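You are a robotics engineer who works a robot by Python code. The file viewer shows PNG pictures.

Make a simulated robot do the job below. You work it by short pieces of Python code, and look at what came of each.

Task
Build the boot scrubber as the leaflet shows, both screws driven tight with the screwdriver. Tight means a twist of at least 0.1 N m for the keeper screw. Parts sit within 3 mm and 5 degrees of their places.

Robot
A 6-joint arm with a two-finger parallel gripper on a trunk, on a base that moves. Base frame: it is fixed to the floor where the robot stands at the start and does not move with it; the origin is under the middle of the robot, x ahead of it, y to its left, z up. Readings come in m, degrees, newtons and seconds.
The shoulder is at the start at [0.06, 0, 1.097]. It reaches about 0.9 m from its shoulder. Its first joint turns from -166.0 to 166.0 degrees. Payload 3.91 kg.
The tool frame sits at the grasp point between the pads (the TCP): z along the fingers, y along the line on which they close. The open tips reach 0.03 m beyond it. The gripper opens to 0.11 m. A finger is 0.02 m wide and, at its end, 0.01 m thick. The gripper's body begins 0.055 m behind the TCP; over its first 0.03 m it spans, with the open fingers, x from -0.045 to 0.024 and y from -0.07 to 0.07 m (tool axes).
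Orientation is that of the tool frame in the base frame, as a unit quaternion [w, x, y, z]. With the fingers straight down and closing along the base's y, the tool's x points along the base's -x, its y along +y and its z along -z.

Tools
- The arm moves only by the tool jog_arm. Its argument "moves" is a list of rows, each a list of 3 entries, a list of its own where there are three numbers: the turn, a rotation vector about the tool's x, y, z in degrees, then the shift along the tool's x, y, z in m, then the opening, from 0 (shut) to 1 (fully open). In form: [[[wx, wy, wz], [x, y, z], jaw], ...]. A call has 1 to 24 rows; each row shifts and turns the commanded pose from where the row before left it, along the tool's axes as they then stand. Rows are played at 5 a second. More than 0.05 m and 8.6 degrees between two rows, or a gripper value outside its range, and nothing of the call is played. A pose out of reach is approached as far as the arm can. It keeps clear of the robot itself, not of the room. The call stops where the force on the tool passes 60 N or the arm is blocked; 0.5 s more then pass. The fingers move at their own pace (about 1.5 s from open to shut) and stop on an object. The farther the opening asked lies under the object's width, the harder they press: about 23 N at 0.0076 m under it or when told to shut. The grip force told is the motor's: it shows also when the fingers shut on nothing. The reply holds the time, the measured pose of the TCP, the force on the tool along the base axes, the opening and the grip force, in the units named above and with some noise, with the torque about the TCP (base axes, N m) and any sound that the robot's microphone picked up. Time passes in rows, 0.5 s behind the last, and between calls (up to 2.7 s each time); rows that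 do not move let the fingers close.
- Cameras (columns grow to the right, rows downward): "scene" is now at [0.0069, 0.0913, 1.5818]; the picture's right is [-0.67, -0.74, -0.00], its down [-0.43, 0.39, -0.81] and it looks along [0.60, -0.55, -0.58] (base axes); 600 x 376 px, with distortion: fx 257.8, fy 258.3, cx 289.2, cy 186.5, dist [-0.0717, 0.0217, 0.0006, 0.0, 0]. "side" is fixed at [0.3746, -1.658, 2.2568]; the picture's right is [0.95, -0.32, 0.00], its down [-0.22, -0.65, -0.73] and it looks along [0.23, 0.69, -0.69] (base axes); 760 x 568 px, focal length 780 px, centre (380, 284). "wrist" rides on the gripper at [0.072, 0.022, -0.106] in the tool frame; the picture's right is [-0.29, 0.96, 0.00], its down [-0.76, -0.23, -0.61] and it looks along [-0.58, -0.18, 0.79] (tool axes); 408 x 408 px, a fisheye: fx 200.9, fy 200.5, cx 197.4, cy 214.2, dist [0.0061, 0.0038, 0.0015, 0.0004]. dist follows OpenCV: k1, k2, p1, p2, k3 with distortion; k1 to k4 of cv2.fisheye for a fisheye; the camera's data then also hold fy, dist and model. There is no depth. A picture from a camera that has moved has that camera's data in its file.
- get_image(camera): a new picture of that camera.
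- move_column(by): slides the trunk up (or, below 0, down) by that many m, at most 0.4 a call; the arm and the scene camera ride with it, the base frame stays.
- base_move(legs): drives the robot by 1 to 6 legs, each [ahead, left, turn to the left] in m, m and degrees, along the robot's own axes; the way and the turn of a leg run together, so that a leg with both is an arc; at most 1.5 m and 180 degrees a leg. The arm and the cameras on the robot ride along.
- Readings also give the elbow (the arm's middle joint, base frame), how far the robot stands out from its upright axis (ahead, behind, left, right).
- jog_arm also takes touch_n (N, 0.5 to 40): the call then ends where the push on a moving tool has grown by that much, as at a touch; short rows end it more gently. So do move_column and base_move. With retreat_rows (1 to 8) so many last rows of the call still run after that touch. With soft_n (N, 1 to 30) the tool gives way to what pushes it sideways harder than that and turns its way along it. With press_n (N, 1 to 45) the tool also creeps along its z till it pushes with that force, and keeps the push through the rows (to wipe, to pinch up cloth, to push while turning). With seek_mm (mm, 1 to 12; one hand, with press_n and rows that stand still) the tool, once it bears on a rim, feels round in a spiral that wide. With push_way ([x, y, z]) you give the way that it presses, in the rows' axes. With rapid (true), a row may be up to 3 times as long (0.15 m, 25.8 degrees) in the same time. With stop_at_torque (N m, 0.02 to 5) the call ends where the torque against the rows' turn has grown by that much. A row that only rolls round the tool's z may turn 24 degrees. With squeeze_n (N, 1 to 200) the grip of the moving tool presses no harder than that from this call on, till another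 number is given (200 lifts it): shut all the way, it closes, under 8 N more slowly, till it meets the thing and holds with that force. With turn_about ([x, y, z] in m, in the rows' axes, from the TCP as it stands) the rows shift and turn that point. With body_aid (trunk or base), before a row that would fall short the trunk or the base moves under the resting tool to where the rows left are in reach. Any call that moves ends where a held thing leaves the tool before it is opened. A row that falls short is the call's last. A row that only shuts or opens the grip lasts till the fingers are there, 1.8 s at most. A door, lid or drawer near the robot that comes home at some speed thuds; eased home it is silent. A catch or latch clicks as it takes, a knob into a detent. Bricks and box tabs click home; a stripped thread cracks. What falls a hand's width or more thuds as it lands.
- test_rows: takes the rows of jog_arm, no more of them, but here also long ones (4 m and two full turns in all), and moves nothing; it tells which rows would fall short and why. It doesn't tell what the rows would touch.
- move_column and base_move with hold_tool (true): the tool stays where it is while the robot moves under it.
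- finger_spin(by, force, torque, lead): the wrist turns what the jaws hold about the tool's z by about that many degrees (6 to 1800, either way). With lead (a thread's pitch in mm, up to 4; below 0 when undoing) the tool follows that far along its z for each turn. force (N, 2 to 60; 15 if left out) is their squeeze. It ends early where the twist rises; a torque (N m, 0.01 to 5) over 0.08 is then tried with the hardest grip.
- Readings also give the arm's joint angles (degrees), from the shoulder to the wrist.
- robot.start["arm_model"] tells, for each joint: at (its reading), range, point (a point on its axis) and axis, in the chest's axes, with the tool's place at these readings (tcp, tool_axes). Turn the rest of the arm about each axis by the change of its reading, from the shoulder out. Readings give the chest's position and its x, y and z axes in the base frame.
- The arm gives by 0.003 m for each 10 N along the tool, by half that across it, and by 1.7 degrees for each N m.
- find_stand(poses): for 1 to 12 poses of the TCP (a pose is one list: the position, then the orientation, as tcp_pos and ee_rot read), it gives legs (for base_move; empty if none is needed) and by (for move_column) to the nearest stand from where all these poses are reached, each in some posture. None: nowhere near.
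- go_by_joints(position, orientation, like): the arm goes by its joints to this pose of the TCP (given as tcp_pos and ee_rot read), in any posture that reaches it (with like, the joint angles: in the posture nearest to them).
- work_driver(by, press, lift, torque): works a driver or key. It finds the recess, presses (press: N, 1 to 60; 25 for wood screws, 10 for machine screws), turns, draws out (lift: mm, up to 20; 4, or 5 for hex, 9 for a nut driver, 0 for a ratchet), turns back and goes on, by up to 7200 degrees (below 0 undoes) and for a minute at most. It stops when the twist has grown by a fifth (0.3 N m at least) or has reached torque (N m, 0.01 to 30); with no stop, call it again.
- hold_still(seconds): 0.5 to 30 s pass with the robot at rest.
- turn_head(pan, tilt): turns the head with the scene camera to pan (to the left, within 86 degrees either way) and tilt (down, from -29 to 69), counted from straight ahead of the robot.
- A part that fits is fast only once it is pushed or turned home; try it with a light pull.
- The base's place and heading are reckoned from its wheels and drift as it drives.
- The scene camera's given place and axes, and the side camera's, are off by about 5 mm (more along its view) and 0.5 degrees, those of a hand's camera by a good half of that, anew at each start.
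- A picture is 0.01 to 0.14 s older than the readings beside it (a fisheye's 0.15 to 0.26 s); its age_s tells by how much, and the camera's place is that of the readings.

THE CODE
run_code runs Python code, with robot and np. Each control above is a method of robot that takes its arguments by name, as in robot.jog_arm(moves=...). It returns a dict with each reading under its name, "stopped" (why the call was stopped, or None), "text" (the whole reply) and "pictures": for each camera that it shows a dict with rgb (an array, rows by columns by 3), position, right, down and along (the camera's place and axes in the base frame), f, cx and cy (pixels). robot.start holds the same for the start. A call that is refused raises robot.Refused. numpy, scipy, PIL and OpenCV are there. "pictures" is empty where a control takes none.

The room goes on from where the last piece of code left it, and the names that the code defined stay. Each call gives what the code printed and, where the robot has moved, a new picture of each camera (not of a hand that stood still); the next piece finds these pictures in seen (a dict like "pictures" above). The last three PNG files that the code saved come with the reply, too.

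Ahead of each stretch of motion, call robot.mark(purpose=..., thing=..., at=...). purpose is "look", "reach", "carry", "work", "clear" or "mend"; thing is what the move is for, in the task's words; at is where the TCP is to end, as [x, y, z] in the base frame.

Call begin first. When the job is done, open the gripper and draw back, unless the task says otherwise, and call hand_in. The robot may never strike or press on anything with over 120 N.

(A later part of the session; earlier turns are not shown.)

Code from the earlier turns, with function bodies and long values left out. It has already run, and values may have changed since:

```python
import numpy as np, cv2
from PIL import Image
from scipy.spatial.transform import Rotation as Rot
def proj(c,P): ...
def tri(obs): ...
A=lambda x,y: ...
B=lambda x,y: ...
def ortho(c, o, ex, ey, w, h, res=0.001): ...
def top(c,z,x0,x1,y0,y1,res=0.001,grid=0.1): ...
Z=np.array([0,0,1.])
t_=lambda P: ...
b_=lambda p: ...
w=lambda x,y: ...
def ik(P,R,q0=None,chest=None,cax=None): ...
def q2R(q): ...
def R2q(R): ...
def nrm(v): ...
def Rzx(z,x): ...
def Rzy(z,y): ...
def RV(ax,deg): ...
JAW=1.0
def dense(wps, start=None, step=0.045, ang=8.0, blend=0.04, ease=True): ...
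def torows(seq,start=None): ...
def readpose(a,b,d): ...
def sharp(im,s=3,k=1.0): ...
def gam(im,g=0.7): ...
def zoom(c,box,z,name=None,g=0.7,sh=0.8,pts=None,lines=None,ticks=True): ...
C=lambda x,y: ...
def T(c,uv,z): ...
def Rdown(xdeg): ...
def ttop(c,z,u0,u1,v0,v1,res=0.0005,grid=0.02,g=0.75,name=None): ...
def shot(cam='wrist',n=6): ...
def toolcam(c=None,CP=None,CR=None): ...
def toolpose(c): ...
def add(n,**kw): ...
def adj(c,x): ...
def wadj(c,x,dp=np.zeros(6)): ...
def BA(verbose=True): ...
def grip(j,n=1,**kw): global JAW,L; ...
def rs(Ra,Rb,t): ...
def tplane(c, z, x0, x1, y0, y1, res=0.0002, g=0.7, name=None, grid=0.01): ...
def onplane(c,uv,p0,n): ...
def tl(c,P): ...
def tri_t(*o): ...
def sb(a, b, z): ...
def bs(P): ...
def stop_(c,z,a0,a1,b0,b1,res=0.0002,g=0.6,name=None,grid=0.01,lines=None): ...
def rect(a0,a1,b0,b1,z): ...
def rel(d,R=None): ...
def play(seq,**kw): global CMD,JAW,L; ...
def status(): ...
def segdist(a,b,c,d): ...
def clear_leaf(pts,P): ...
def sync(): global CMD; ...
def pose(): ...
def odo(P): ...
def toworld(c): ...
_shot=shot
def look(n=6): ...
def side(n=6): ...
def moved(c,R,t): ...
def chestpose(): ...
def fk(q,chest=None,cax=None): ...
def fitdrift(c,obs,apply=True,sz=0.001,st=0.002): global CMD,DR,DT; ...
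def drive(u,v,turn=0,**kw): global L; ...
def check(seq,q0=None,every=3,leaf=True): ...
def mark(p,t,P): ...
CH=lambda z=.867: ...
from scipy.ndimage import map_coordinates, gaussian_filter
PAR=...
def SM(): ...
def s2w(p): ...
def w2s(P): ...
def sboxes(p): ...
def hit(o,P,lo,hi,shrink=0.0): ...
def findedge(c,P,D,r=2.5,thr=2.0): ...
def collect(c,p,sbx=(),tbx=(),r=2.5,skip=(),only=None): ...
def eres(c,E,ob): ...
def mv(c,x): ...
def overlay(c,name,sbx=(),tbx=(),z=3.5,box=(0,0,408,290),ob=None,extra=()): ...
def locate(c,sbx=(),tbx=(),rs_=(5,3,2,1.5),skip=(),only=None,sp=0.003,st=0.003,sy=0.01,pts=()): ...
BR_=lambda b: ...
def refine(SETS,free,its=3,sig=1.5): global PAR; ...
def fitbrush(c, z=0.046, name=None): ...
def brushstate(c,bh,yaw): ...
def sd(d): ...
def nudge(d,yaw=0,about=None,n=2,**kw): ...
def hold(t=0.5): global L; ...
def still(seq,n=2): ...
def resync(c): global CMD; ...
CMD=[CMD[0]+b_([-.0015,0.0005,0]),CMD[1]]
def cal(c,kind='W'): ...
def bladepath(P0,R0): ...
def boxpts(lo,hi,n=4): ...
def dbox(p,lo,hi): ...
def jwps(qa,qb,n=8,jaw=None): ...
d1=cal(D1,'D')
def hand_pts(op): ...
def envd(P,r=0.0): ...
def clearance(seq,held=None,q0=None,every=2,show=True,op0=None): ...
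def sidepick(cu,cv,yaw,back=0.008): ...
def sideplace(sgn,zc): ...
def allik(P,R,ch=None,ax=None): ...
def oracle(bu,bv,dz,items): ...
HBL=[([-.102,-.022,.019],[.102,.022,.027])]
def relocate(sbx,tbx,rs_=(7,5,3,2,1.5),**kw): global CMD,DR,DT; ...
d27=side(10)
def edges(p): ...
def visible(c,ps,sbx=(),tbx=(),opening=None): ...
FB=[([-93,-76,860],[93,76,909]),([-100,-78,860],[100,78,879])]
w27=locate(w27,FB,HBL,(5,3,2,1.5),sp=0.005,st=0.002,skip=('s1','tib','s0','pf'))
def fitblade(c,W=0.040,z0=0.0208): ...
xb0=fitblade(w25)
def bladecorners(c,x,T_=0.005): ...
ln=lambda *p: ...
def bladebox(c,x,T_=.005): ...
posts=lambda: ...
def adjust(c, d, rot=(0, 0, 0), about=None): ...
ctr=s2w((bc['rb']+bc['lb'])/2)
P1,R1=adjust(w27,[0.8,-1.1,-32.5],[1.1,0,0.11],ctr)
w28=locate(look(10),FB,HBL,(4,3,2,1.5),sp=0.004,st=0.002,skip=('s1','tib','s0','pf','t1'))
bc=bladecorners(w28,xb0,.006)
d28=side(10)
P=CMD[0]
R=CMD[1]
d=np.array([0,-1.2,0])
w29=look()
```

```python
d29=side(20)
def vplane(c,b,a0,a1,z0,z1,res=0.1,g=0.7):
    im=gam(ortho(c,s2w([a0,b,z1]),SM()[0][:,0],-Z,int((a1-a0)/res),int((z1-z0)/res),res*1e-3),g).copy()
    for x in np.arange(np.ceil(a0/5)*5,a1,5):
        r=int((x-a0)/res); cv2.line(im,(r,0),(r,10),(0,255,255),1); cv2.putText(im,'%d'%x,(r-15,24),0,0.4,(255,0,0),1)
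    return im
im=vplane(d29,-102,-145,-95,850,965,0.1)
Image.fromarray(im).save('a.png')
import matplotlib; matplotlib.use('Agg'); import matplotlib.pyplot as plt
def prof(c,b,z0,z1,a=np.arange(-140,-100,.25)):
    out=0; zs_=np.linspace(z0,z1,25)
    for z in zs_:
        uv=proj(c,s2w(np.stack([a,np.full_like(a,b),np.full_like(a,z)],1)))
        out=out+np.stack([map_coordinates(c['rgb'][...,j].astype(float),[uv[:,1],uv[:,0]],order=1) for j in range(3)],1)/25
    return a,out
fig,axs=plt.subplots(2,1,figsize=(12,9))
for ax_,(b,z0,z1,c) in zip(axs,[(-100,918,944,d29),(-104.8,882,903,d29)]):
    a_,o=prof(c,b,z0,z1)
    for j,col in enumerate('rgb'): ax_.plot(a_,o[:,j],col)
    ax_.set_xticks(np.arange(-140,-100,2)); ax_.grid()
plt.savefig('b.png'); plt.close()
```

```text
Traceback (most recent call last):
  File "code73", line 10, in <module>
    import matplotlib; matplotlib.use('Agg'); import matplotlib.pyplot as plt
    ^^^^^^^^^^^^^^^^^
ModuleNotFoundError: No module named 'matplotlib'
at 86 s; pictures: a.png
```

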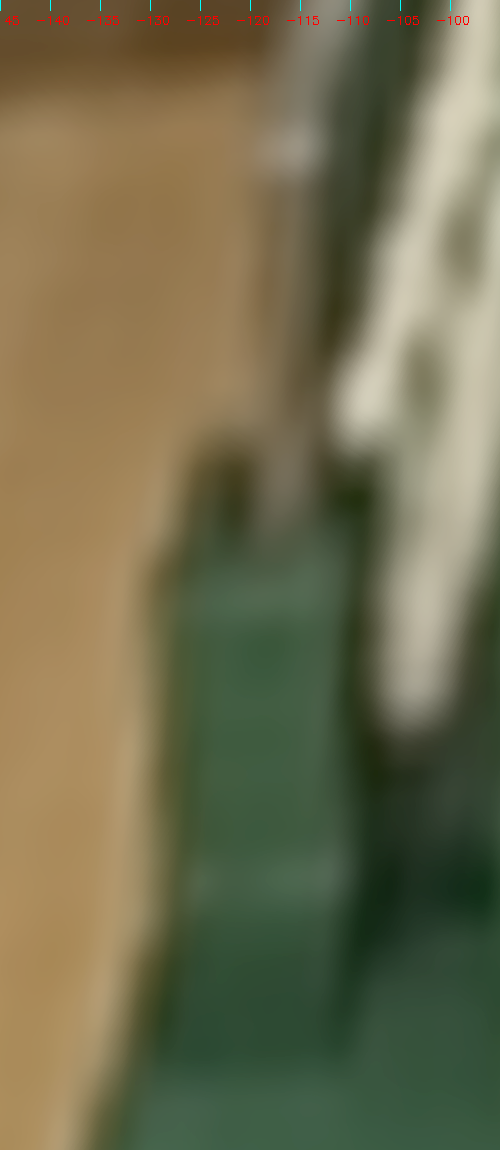

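```python
def prof(c,b,z0,z1,a=np.arange(-135,-104,1.0)):
    out=0; zs_=np.linspace(z0,z1,25)
    for z in zs_:
        uv=proj(c,s2w(np.stack([a,np.full_like(a,b),np.full_like(a,z)],1)))
        out=out+np.stack([map_coordinates(c['rgb'][...,j].astype(float),[uv[:,1],uv[:,0]],order=1) for j in range(3)],1)/25
    return a,out
a_,o1=prof(d29,-100,928,944); _,o2=prof(d29,-104.8,882,903); _,o3=prof(d28,-99,930,946); _,o4=prof(d27,-98.4,950,980)
for i in range(len(a_)): print(a_[i],o1[i].round(0),o3[i].round(0),o4[i].round(0),o2[i].round(0))
ims=[vplane(c,-100,-140,-100,860,990,0.12) for c in (d1,d27,d28,d29)]
Image.fromarray(np.hstack(ims)).save('a.png')
s29=_shot('scene',12); zs29=zoom(s29,(165,330,215,376),26,'b.png',g=0.7,sh=0.3)
```

```text
-135.0 [119.  87.  48.] [122.  90.  49.] [125.  94.  51.] [146. 111.  64.]
-134.0 [118.  86.  47.] [122.  89.  49.] [124.  93.  50.] [146. 113.  67.]
-133.0 [118.  86.  47.] [122.  89.  49.] [123.  92.  49.] [146. 114.  69.]
-132.0 [118.  86.  47.] [122.  90.  49.] [122.  91.  48.] [143. 115.  71.]
-131.0 [118.  87.  47.] [122.  90.  49.] [121.  90.  47.] [134. 111.  70.]
-130.0 [118.  87.  47.] [122.  90.  49.] [119.  88.  46.] [117. 100.  61.]
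-129.0 [119.  87.  48.] [122.  91.  49.] [117.  86.  45.] [95. 85. 49.]
-128.0 [120.  88.  49.] [123.  92.  50.] [116.  85.  44.] [75. 71. 38.]
-127.0 [120.  89.  50.] [124.  93.  52.] [114.  84.  44.] [59. 62. 31.]
-126.0 [121.  90.  51.] [125.  94.  53.] [112.  83.  44.] [48. 57. 28.]
-125.0 [122.  92.  52.] [126.  94.  54.] [110.  82.  45.] [41. 56. 29.]
-124.0 [122.  92.  53.] [125.  95.  56.] [108.  81.  46.] [39. 57. 31.]
-123.0 [121.  93.  55.] [124.  95.  57.] [104.  79.  46.] [37. 58. 33.]
-122.0 [119.  92.  55.] [121.  93.  57.] [99. 76. 45.] [37. 59. 35.]
-121.0 [112.  87.  53.] [112.  87.  53.] [94. 73. 44.] [36. 59. 35.]
-120.0 [103.  81.  49.] [101.  79.  47.] [89. 71. 44.] [35. 59. 35.]
-119.0 [95. 75. 45.] [91. 72. 43.] [85. 70. 45.] [35. 59. 35.]
-118.0 [89. 72. 45.] [85. 69. 43.] [81. 68. 44.] [35. 59. 35.]
-117.0 [84. 70. 45.] [80. 67. 43.] [75. 64. 41.] [35. 59. 36.]
-116.0 [77. 66. 43.] [71. 62. 40.] [69. 58. 35.] [36. 59. 36.]
-115.0 [66. 58. 37.] [59. 53. 33.] [64. 54. 30.] [37. 60. 37.]
-114.0 [54. 50. 30.] [48. 45. 26.] [65. 54. 30.] [38. 60. 38.]
-113.0 [46. 43. 24.] [42. 42. 23.] [71. 59. 33.] [38. 59. 37.]
-112.0 [39. 39. 20.] [39. 40. 21.] [79. 65. 38.] [38. 56. 36.]
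-111.0 [43. 42. 24.] [44. 45. 26.] [84. 69. 40.] [34. 50. 31.]
-110.0 [57. 57. 37.] [61. 61. 41.] [90. 73. 42.] [28. 42. 24.]
-109.0 [74. 72. 52.] [79. 78. 57.] [96. 77. 45.] [23. 34. 17.]
-108.0 [96. 93. 72.] [100.  98.  76.] [99. 80. 47.] [24. 33. 17.]
-107.0 [127. 123. 100.] [131. 126. 102.] [100.  80.  48.] [29. 36. 20.]
-106.0 [150. 145. 120.] [156. 150. 124.] [102.  82.  50.] [37. 42. 27.]
-105.0 [156. 150. 124.] [165. 159. 132.] [100.  82.  50.] [48. 51. 37.]
at 86 s; pictures: a.png, b.png
```

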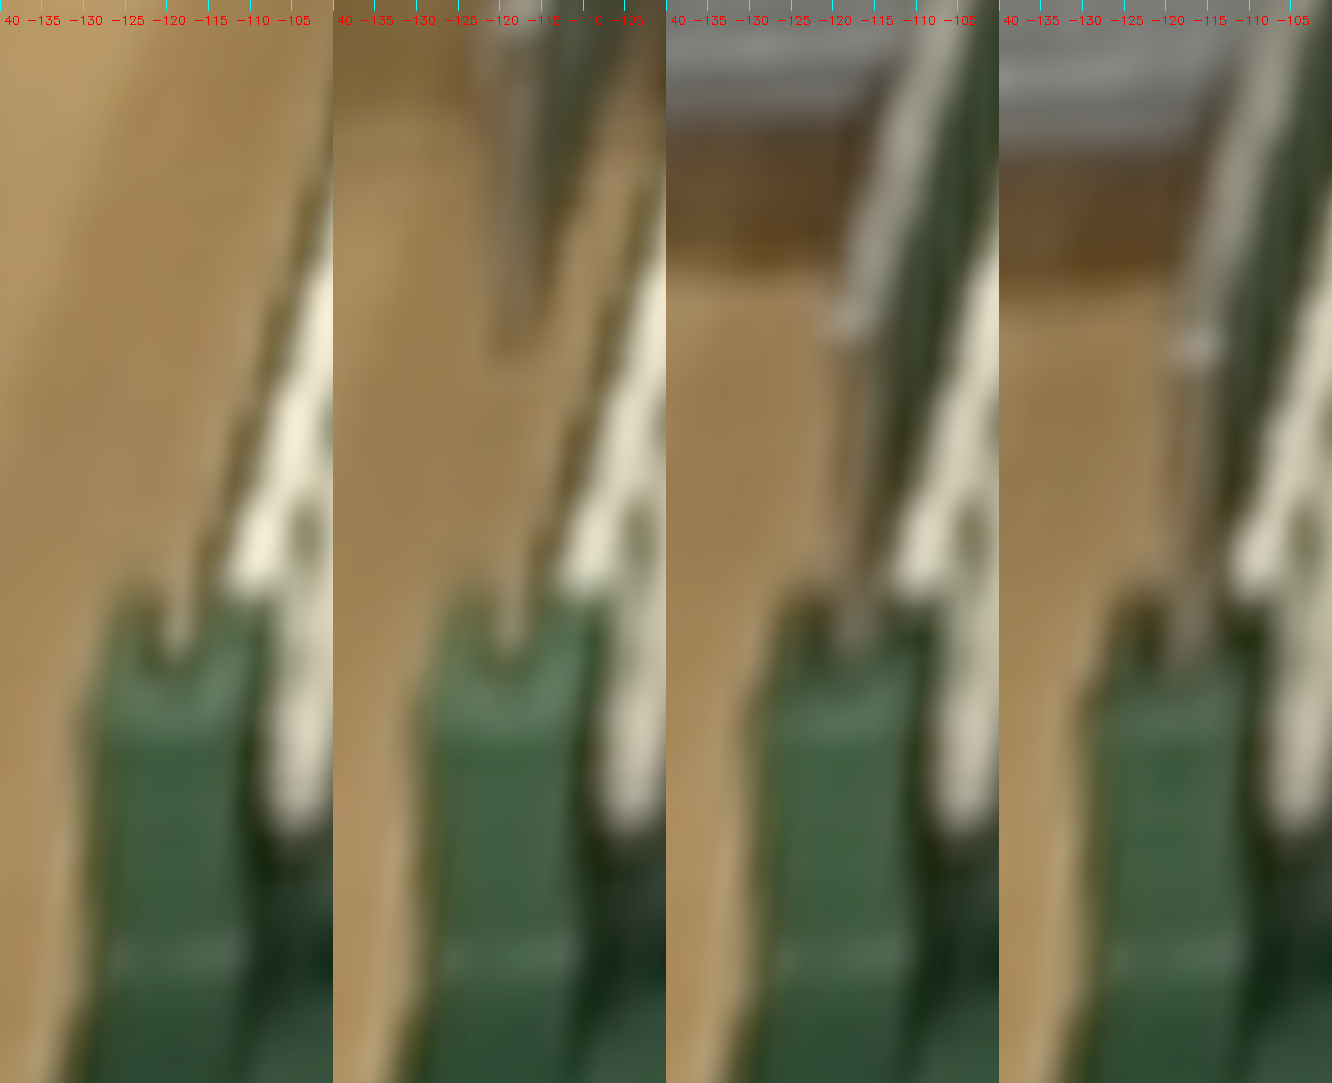

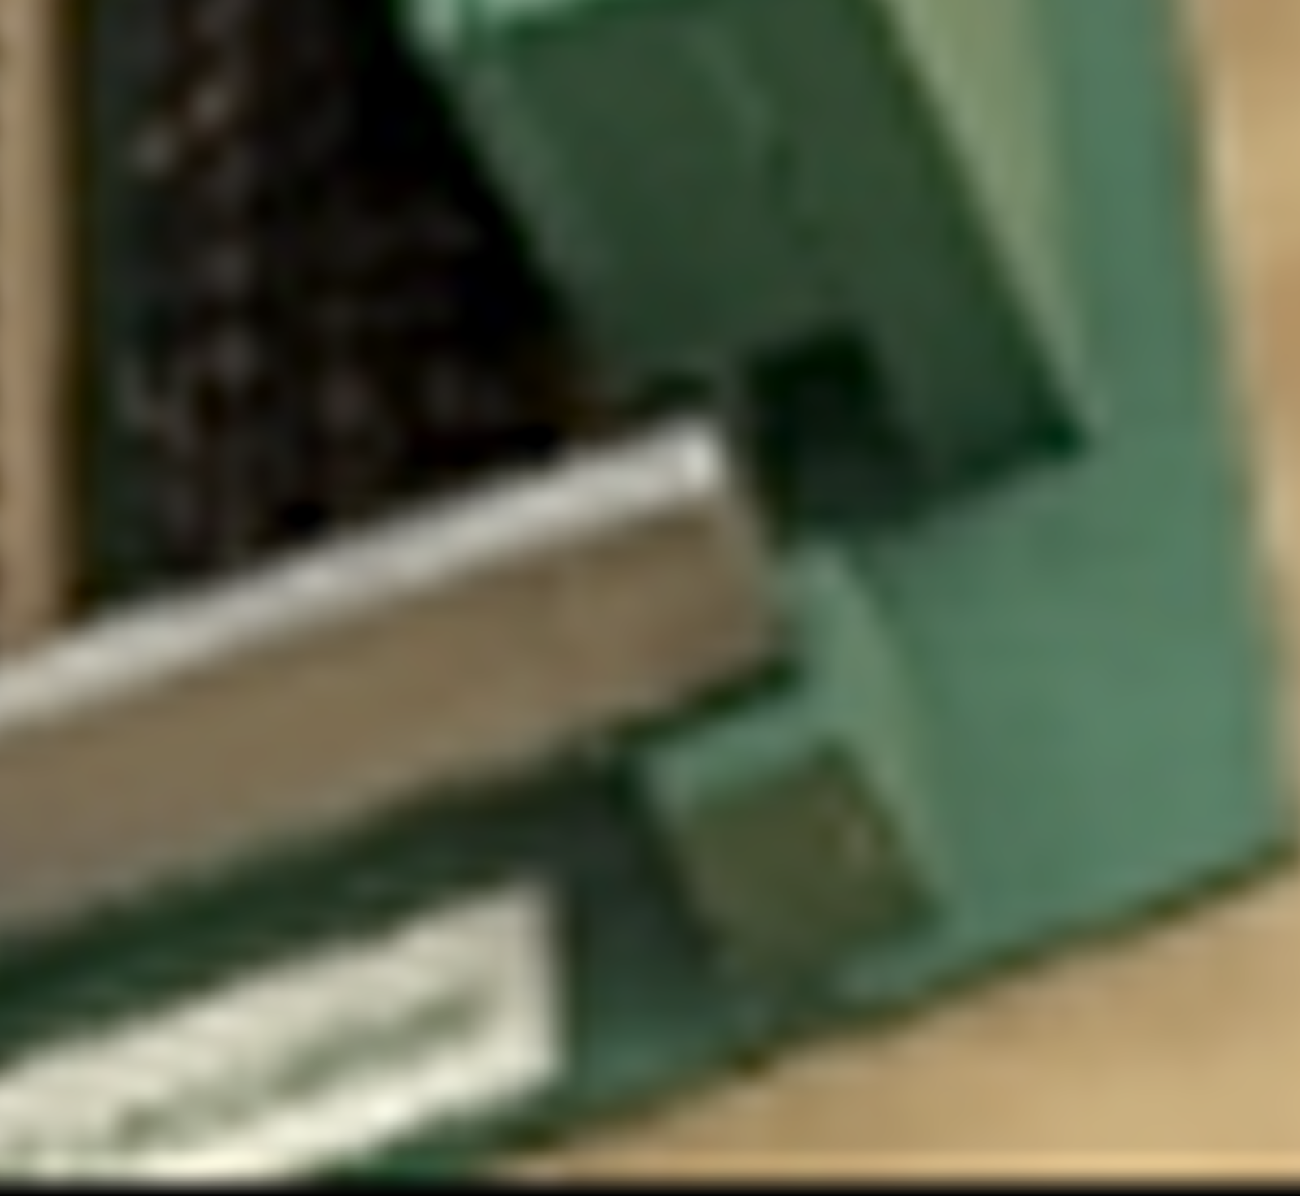

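```python
zc_=lambda b:947.6+(b+100)/200*1.0
for b0,b1 in[(-95,-70),(-70,-35),(45,70),(70,97)]:
    a_=np.arange(-126,-109,1.0); out=0
    for b in np.linspace(b0,b1,20):
        uv=proj(d29,s2w(np.stack([a_,np.full_like(a_,b),np.full_like(a_,zc_(b))],1))); out=out+np.stack([map_coordinates(d29['rgb'][...,j].astype(float),[uv[:,1],uv[:,0]],order=1) for j in range(3)],1)/20
    print(b0,b1,'G',out[:,1].round(0),'\n       B',out[:,2].round(0))
print(a_)
a_,o1=prof(d29,100,930,946); a_,o2=prof(d1,86.1,885,900)
print(np.c_[a_,o1.round(0),o2.round(0)])
```

```text
-95 -70 G [50. 50. 51. 53. 59. 69. 81. 90. 95. 96. 90. 78. 65. 53. 45. 41. 39.] 
       B [27. 28. 29. 32. 38. 49. 61. 72. 78. 79. 74. 62. 49. 38. 30. 26. 23.]
-70 -35 G [ 78.  76.  74.  75.  79.  86.  94. 100. 103. 102.  94.  81.  66.  53.  45.  41.  39.] 
       B [70. 67. 64. 64. 67. 73. 79. 85. 87. 86. 78. 65. 50. 38. 30. 26. 25.]
45 70 G [115. 115. 114. 112. 108. 105. 103. 102. 101.  95.  85.  71.  58.  50.  47.  48.  54.] 
       B [70. 71. 72. 73. 72. 72. 73. 75. 76. 73. 64. 51. 39. 31. 27. 27. 32.]
70 97 G [133. 133. 132. 129. 123. 117. 113. 111. 108. 101.  92.  83.  80.  84.  93. 104. 114.] 
       B [101. 101. 101. 100.  95.  91.  89.  88.  85.  79.  70.  61.  57.  60.  68.  78.  86.]
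[-126. -125. -124. -123. -122. -121. -120. -119. -118. -117. -116. -115. -114. -113. -112. -111. -110.]
[[-135.  152.  138.  106.  132.   98.   53.]
 [-134.  152.  138.  106.  130.   98.   54.]
 [-133.  152.  138.  107.  128.   98.   55.]
 [-132.  152.  138.  107.  121.   95.   55.]
 [-131.  152.  138.  108.  111.   90.   52.]
 [-130.  152.  138.  108.   99.   83.   48.]
 [-129.  150.  138.  108.   82.   73.   40.]
 [-128.  149.  137.  108.   66.   62.   33.]
 [-127.  144.  132.  105.   51.   53.   27.]
 [-126.  138.  128.  101.   42.   48.   25.]
 [-125.  134.  124.   99.   34.   44.   23.]
 [-124.  131.  122.   98.   27.   40.   21.]
 [-123.  126.  118.   95.   23.   36.   19.]
 [-122.  118.  110.   88.   18.   33.   17.]
 [-121.  108.  100.   78.   17.   32.   17.]
 [-120.   98.   91.   69.   18.   33.   19.]
 [-119.   95.   87.   65.   18.   35.   20.]
 [-118.   94.   85.   63.   20.   37.   22.]
 [-117.   95.   85.   61.   23.   41.   26.]
 [-116.  105.   95.   70.   27.   46.   30.]
 [-115.  122.  111.   85.   29.   49.   32.]
 [-114.  138.  126.   99.   29.   50.   33.]
 [-113.  142.  129.  101.   29.   51.   33.]
 [-112.  142.  129.  100.   27.   47.   30.]
 [-111.  142.  128.   99.   24.   44.   26.]
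 [-110.  141.  127.   98.   21.   39.   21.]
 [-109.  141.  127.   97.   19.   36.   19.]
 [-108.  141.  126.   96.   19.   34.   16.]
 [-107.  141.  127.   97.   22.   36.   18.]
 [-106.  142.  127.   97.   30.   42.   24.]
 [-105.  142.  128.   97.   37.   48.   30.]]
at 86 s; pictures: none, as the robot has not moved
```

```python
P1,R1=adjust(w29,[-1.45,0,0],[0,0,-0.37],w29['P']+w29['R'][:,2]*.0235)
play([(P1+sd([0,0,1]),R1,0)]*3+[(P1+sd([0,0,1-1.5*k]),R1,0) for k in range(1,11)],touch_n=3)
w30=look(); g_=tplane(w30,0.015,0.06,0.125,-0.02,0.075,0.00008,name='b.png',grid=0.005,g=0.6)
```

```text
t 88.0 tcp(T) [0.5454 0.2002 0.928 ] err mm [-3.9  1.6  0. ] deg [-0.58  0.05 -0.1 ] F(T) [-0.6  0.4 -2.6] Tq [-0.17  0.08 -0.06] open 0.0394 23.0 q [-62.9, 76.6, 0.0, 109.1, -94.7, 90.5, 96.3] chest z 1.1479
   >> ["stopped in row 6: the force on the tool changed by as much as was asked; the commanded pose now lies on the row's line, as far along as the tool got"]
at 88 s; pictures: scene, wrist, side, b.png
```

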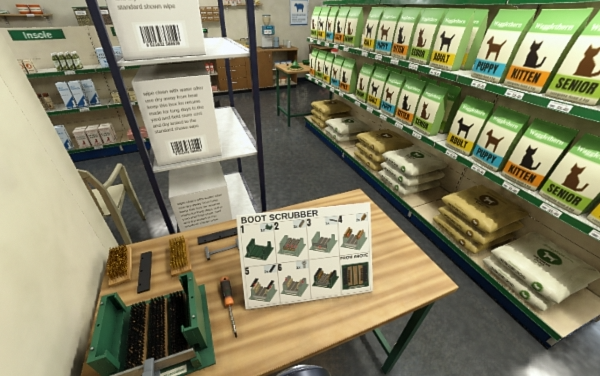

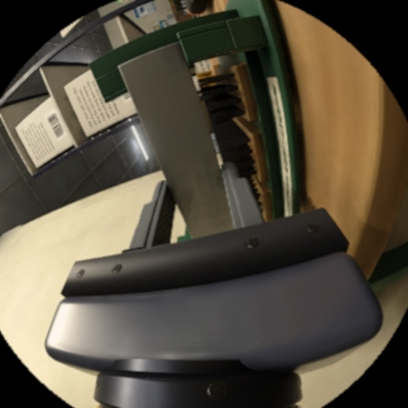

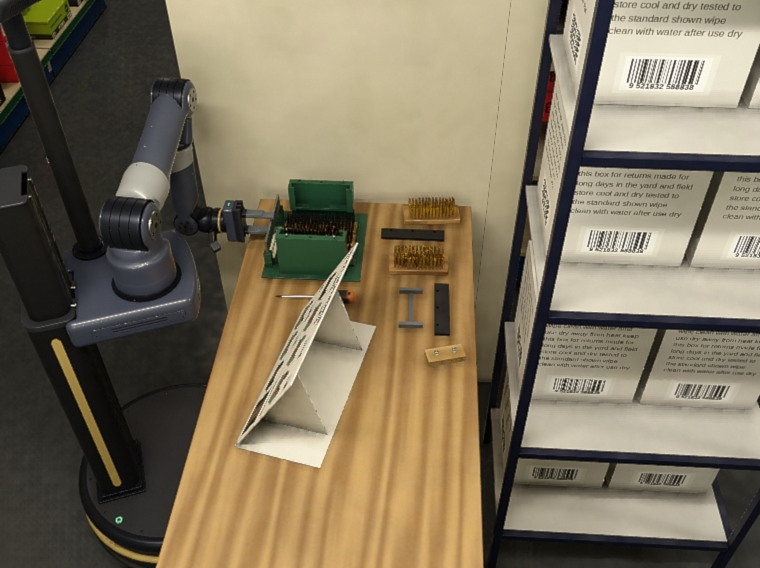

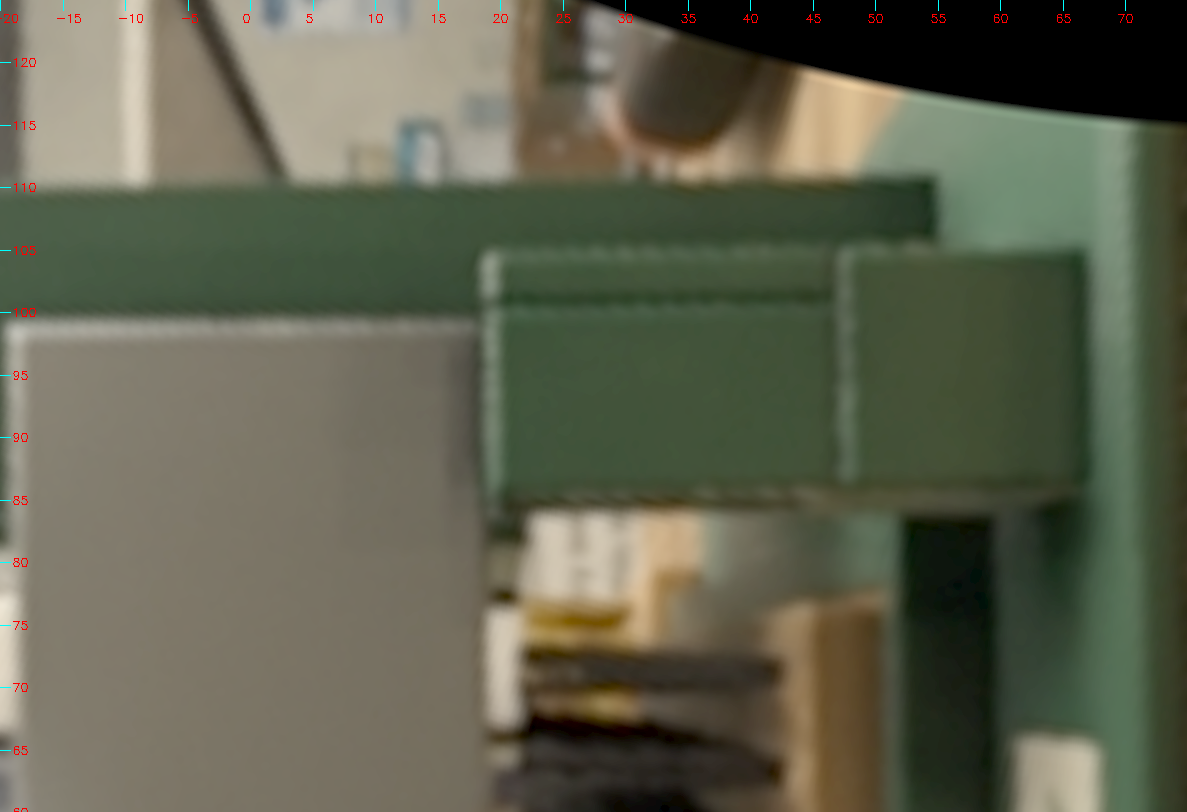

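```python
d30=side(20)
def edgepos(a,y,lo,hi):
    m=(a>=lo)&(a<=hi); g_=abs(np.gradient(y,a))[m]; g_=np.maximum(g_-g_.max()*.4,0); return round(float((a[m]*g_).sum()/g_.sum()),2)
def blade_a(d,dz=0):
    aa=np.arange(-135,-104,.25)
    _,o=prof(d,-100,928+dz,944+dz,aa); 
    print('right end: front',edgepos(aa,o[:,0],-126,-119),'back',edgepos(aa,o[:,1],-119,-112)); print(o[28:88:4,0].round(0),o[28:88:4,1].round(0))
    for b0,b1 in[(-95,-70),(-70,-35),(45,70),(70,97)]:
        out=0
        for b in np.linspace(b0,b1,20):
            uv=proj(d,s2w(np.stack([aa,np.full_like(aa,b),np.full_like(aa,zc_(b)+dz)],1))); out=out+map_coordinates(d['rgb'][...,1].astype(float),[uv[:,1],uv[:,0]],order=1)/20
        print('  top back edge',b0,b1,edgepos(aa,out,-120,-114.5 if b0>60 else -112))
blade_a(d29); blade_a(d30)
```

```text
right end: front -120.25 back -114.63
[120. 120. 121. 122. 122. 121. 119. 112. 103.  95.  89.  84.  77.  66.  54.] [88. 89. 90. 92. 92. 93. 92. 87. 81. 75. 72. 70. 66. 58. 50.]
  top back edge -95 -70 -115.28
  top back edge -70 -35 -114.55
  top back edge 45 70 -115.18
  top back edge 70 97 -116.28
right end: front -121.99 back -117.59
[121. 122. 121. 118. 113. 104.  96.  90.  85.  78.  67.  55.  46.  40.  37.] [91. 92. 92. 91. 87. 80. 74. 71. 69. 66. 58. 50. 44. 41. 40.]
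  top back edge -95 -70 -117.42
  top back edge -70 -35 -116.98
  top back edge 45 70 -116.74
  top back edge 70 97 -117.43
at 88 s; pictures: none, as the robot has not moved
```

```python
P1=CMD[0]+sd([0.1,0.8,0]); R1=CMD[1]
play([(P1+sd([0,0,1]),R1,0)]*2+[(P1+sd([0,0,1-1.5*k]),R1,0) for k in range(1,11)],touch_n=3)
w31=look(); g_=tplane(w31,0.0139,0.06,0.125,-0.02,0.075,0.00008,name='b.png',grid=0.005,g=0.6)
```

```text
t 89.8 tcp(T) [0.5462 0.1994 0.9264] err mm [-3.2 -0.1  0. ] deg [-0.02 -0.13 -0.03] F(T) [ 0.7 -0.7 -1. ] Tq [ 0.15  0.04 -0.07] open 0.0394 22.8 q [-62.9, 77.0, 0.0, 108.6, -94.6, 90.5, 96.8] chest z 1.1479
   >> ["stopped in row 7: the force on the tool changed by as much as was asked; the commanded pose now lies on the row's line, as far along as the tool got"]
at 90 s; pictures: scene, wrist, side, b.png
```

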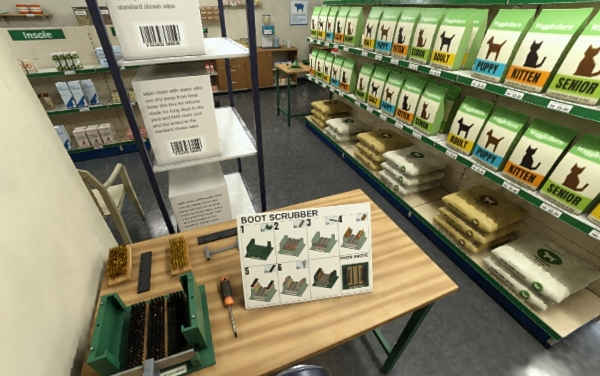

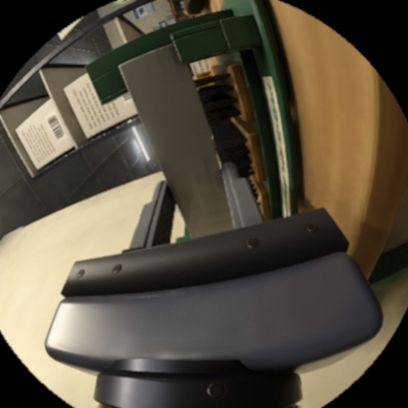

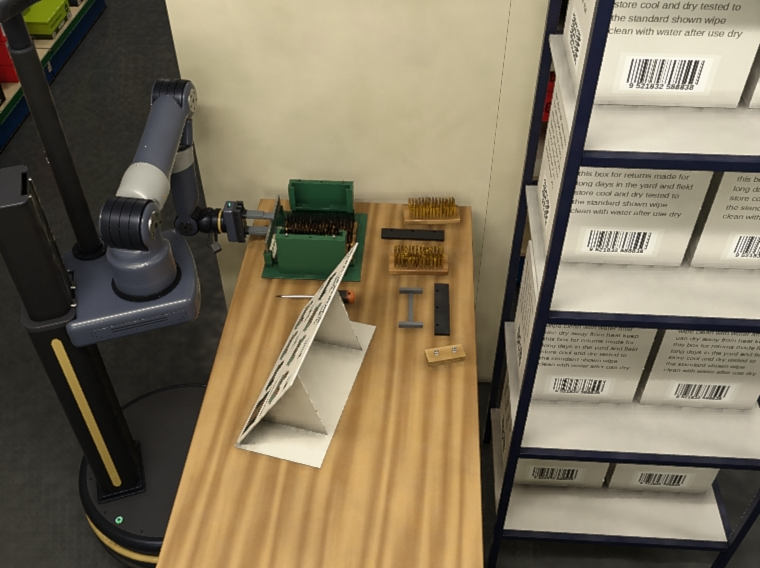

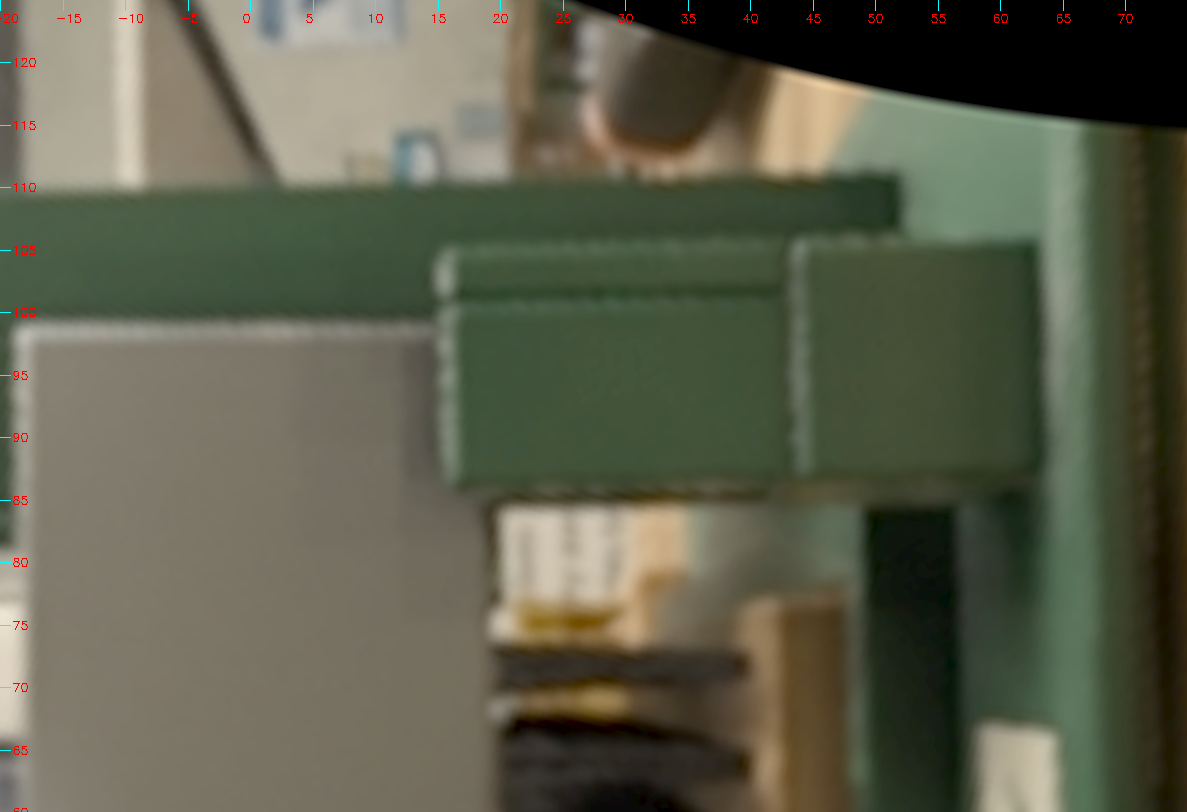

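```python
c=look(3); s=side(10)
from PIL import Image
Image.fromarray(np.asarray(c['rgb']).astype(np.uint8)).resize((1020,1020),Image.BICUBIC).save('w.png')
print(CMD, JAW)
```

```text
[array([ 0.5842, -0.0188,  0.9264]), array([[-0.3804,  0.0073,  0.9248],
       [-0.9246,  0.0177, -0.3804],
       [-0.0192, -0.9998,  0.    ]])] 0
at 90 s; pictures: w.png
```

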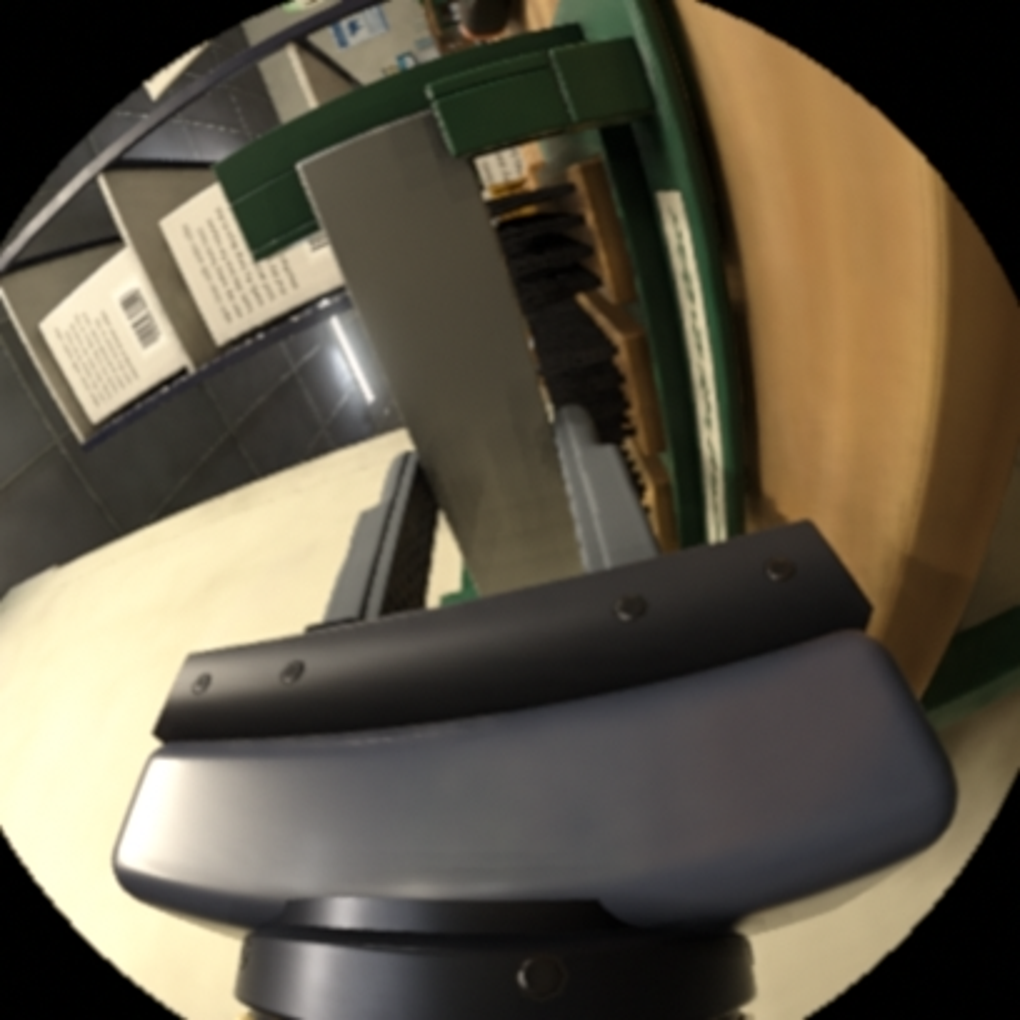

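```python
s=side(30); sc=_shot('scene',12)
pL=s2w(np.array([-119.5,100,907.]))
uv=proj(s,pL); print(uv)
zoom(s,(uv[0]-30,uv[1]-30,uv[0]+30,uv[1]+30),15,'a.png')
uv=proj(sc,pL); print(uv)
zoom(sc,(uv[0]-40,uv[1]-40,uv[0]+100,uv[1]+60),8,'b.png')
blade_a(s,-3)
print(PAR)
```

```text
[279.0108 205.4255]
[116.4092 379.9636]
right end: front -122.17 back -116.05
[123. 123. 122. 121. 115. 106.  99.  94.  89.  83.  72.  60.  49.  41.  41.] [93. 94. 94. 93. 89. 82. 77. 75. 74. 70. 62. 54. 46. 41. 42.]
  top back edge -95 -70 -116.62
  top back edge -70 -35 -116.59
  top back edge 45 70 -116.31
  top back edge 70 97 -116.98
{'zp': np.float64(858.42), 'pf': np.float64(-134.29), 'pb': np.float64(123.23), 'pw': np.float64(139.75), 'l0': np.float64(-129.72), 'l1': np.float64(-110.77), 'lh': np.float64(65.69), 'zw': 982, 'wo': np.float64(124.27), 'wi': np.float64(108.16), 'wa': np.float64(86.95), 'ai': np.float64(79.78), 'la': np.float64(70.25), 'li': np.float64(85.11), 'lo': np.float64(89.35), 'zr': np.float64(868.94), 'ra': np.float64(100.27), 'ro': 106.5, 'c1': np.float64(22.84), 'c2': np.float64(32.63), 'c3': np.float64(78.31), 'c4': 89, 'zt': np.float64(907.37), 't0': np.float64(-129.16), 't1': np.float64(-109.55), 'to': np.float64(104.79), 'ti': np.float64(86.13), 's0': np.float64(-122.91), 's1': np.float64(-115.71), 'ts': 101, 'zl': 909}
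at 90 s; pictures: a.png, b.png
```

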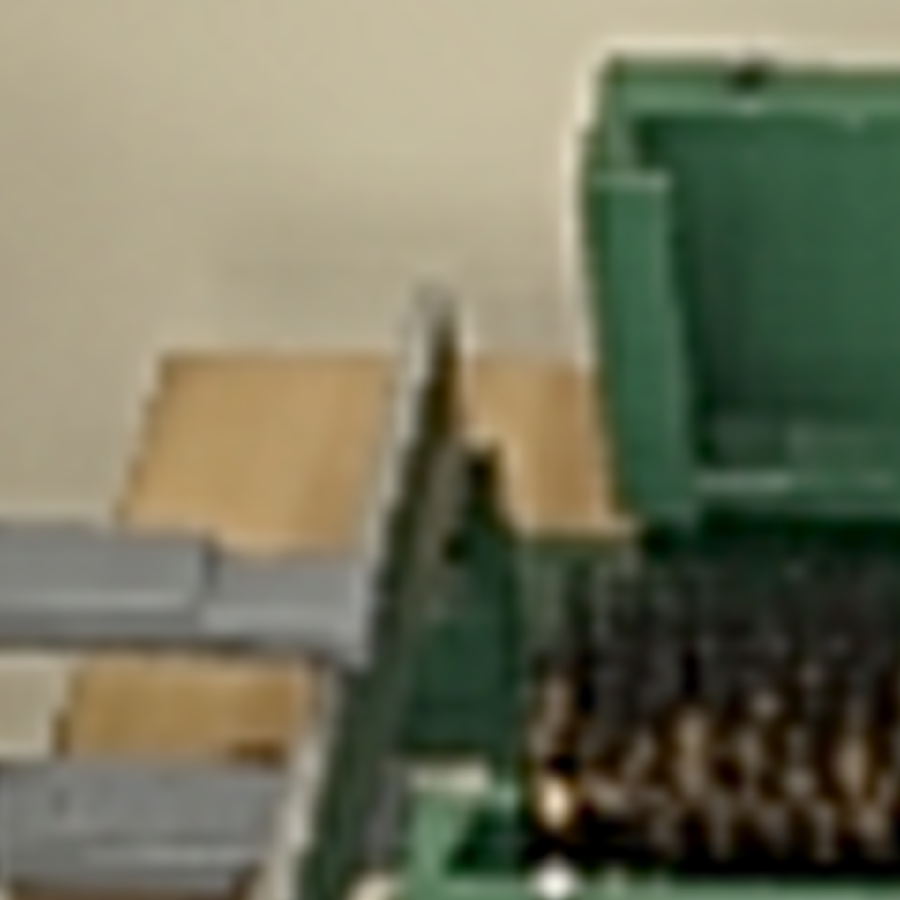

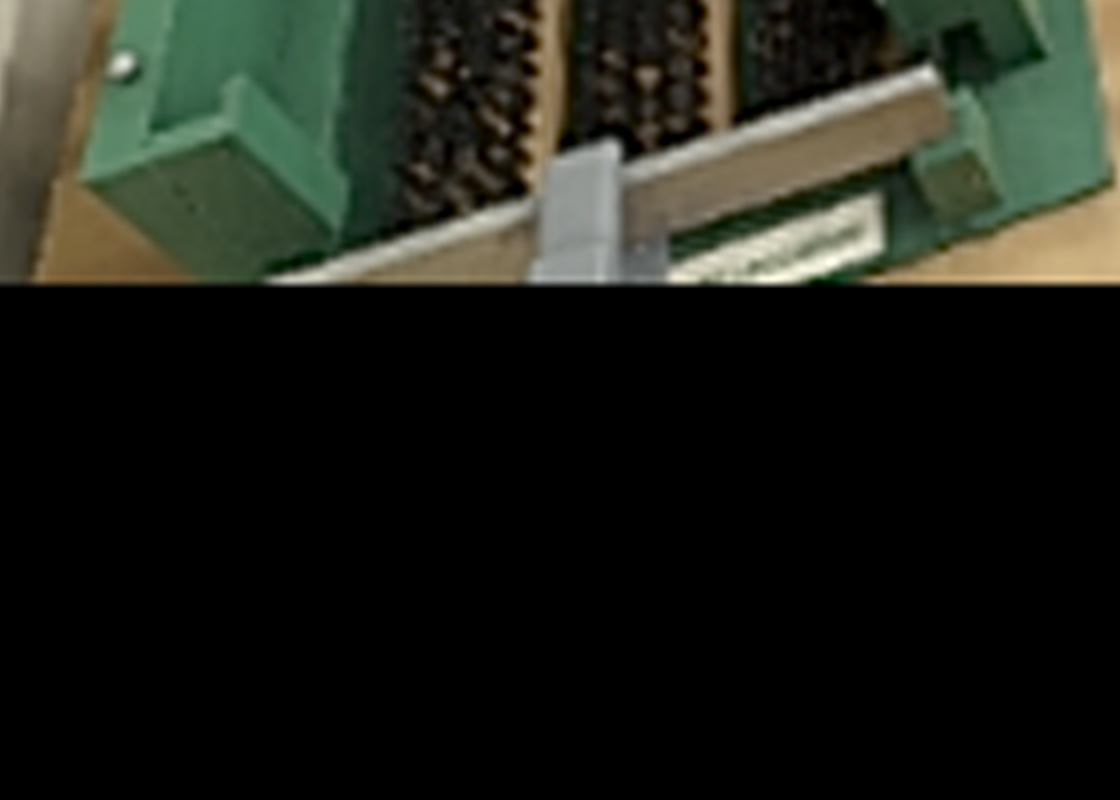

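```python
mark('carry','scraper blade',s2w(np.array([-146.7,-1,918])))
P=CMD[0]+sd((0,-0.6,0))
play(still([(P,CMD[1],JAW)],3))
```

```text
t 90.7 tcp(T) [0.5466 0.1991 0.9265] err mm [-2.8  0.2  0.1] deg [-0.11  0.02  0.01] F(T) [ 0.   0.2 -1.5] Tq [0.13 0.02 0.02] open 0.0394 22.6 q [-62.8, 77.0, 0.0, 108.8, -94.9, 90.5, 96.9] chest z 1.1479
   mean F(T) [-0.4   0.19 -2.08]
at 91 s; pictures: scene, wrist, side
```

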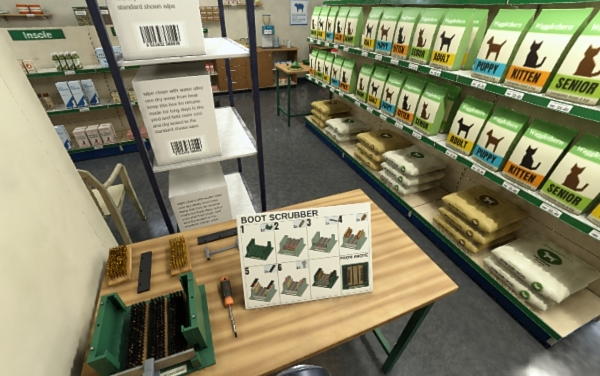

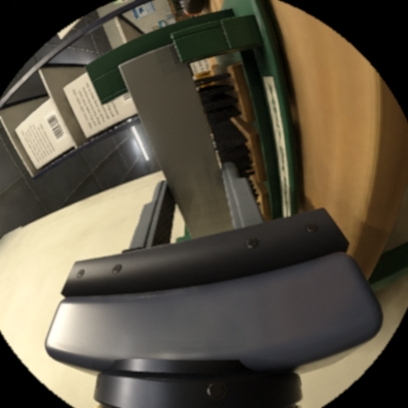

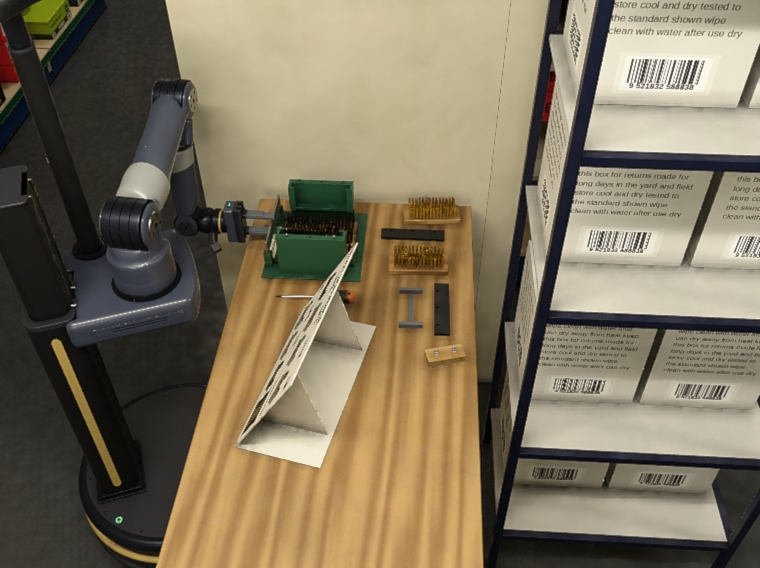

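```python
blade_a(side(20),-3)
Pm=pose()[0]
about=CMD[0]+sd((27,-100,0))
R=RV(Z,-0.22); P1=about+R@(CMD[0]-about)
play(still([(P1,R@CMD[1],JAW)],3))
blade_a(side(20),-3)
```

```text
right end: front -121.63 back -115.9
[122. 123. 122. 121. 118. 112. 105.  98.  92.  87.  78.  69.  59.  51.  50.] [92. 93. 93. 94. 92. 87. 82. 78. 75. 72. 67. 61. 54. 48. 48.]
  top back edge -95 -70 -116.1
  top back edge -70 -35 -116.15
  top back edge 45 70 -115.84
  top back edge 70 97 -116.66
t 91.6 tcp(T) [0.5466 0.1991 0.9265] err mm [-3.2  0.1  0.1] deg [-0.11  0.02  0.23] F(T) [-0.3  3.5 -3.3] Tq [ 0.07  0.08 -0.02] open 0.0394 23.2 q [-62.7, 77.0, 0.0, 108.9, -94.9, 90.5, 96.9] chest z 1.1479
   mean F(T) [-0.54  3.19 -2.45]
right end: front -121.59 back -115.79
[121. 122. 121. 120. 117. 111. 104.  98.  92.  86.  78.  68.  58.  50.  48.] [91. 92. 92. 92. 91. 87. 82. 78. 75. 72. 67. 60. 53. 47. 47.]
  top back edge -95 -70 -116.13
  top back edge -70 -35 -116.12
  top back edge 45 70 -115.94
  top back edge 70 97 -116.71
at 92 s; pictures: scene, wrist, side
```

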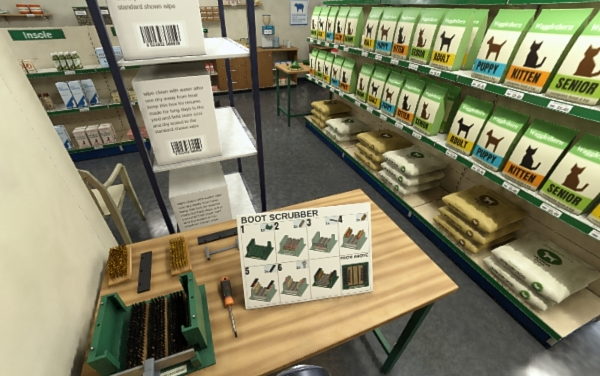

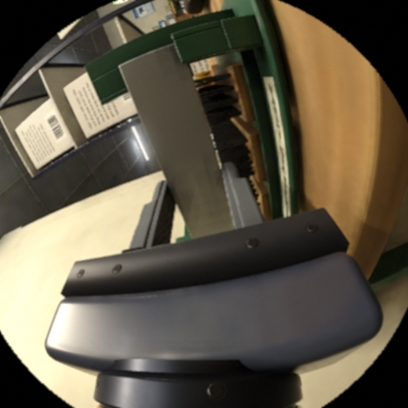

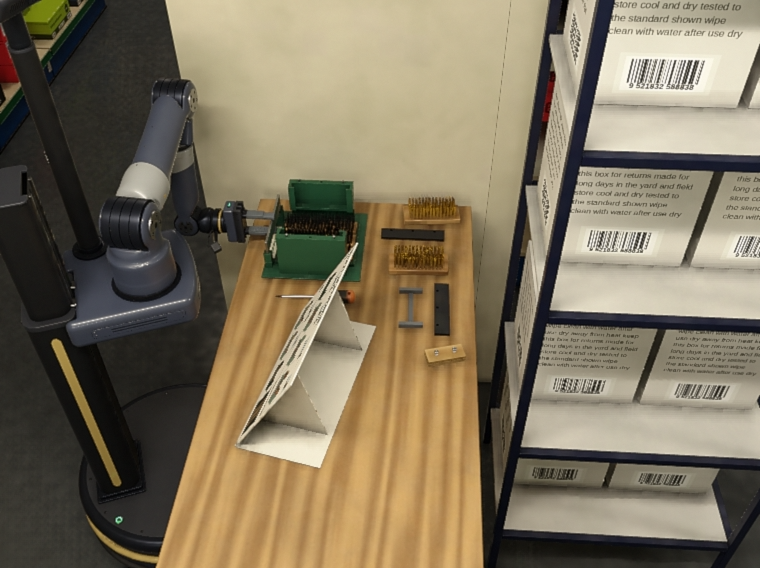

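```python
P0=CMD[0].copy()
seq=[(P0+sd((0,0.1,-1)),CMD[1],JAW),(P0+sd((0,0.25,-2.5)),CMD[1],JAW),(P0+sd((0,0.3,-5)),CMD[1],JAW),(P0+sd((0,0.3,-8)),CMD[1],JAW)]
play(seq,touch_n=4)
```

```text
t 92.9 tcp(T) [0.5459 0.1993 0.925 ] err mm [-3.9  0.1  0. ] deg [ 0.27 -0.14  0.12] F(T) [ 0.9 -0.4 -3.9] Tq [0.06 0.08 0.  ] open 0.0394 22.9 q [-62.8, 77.1, 0.0, 108.6, -94.7, 90.5, 97.2] chest z 1.1479
   >> ["stopped in row 4: the force on the tool changed by as much as was asked; the commanded pose now lies on the row's line, as far along as the tool got"]
at 93 s; pictures: scene, wrist, side
```

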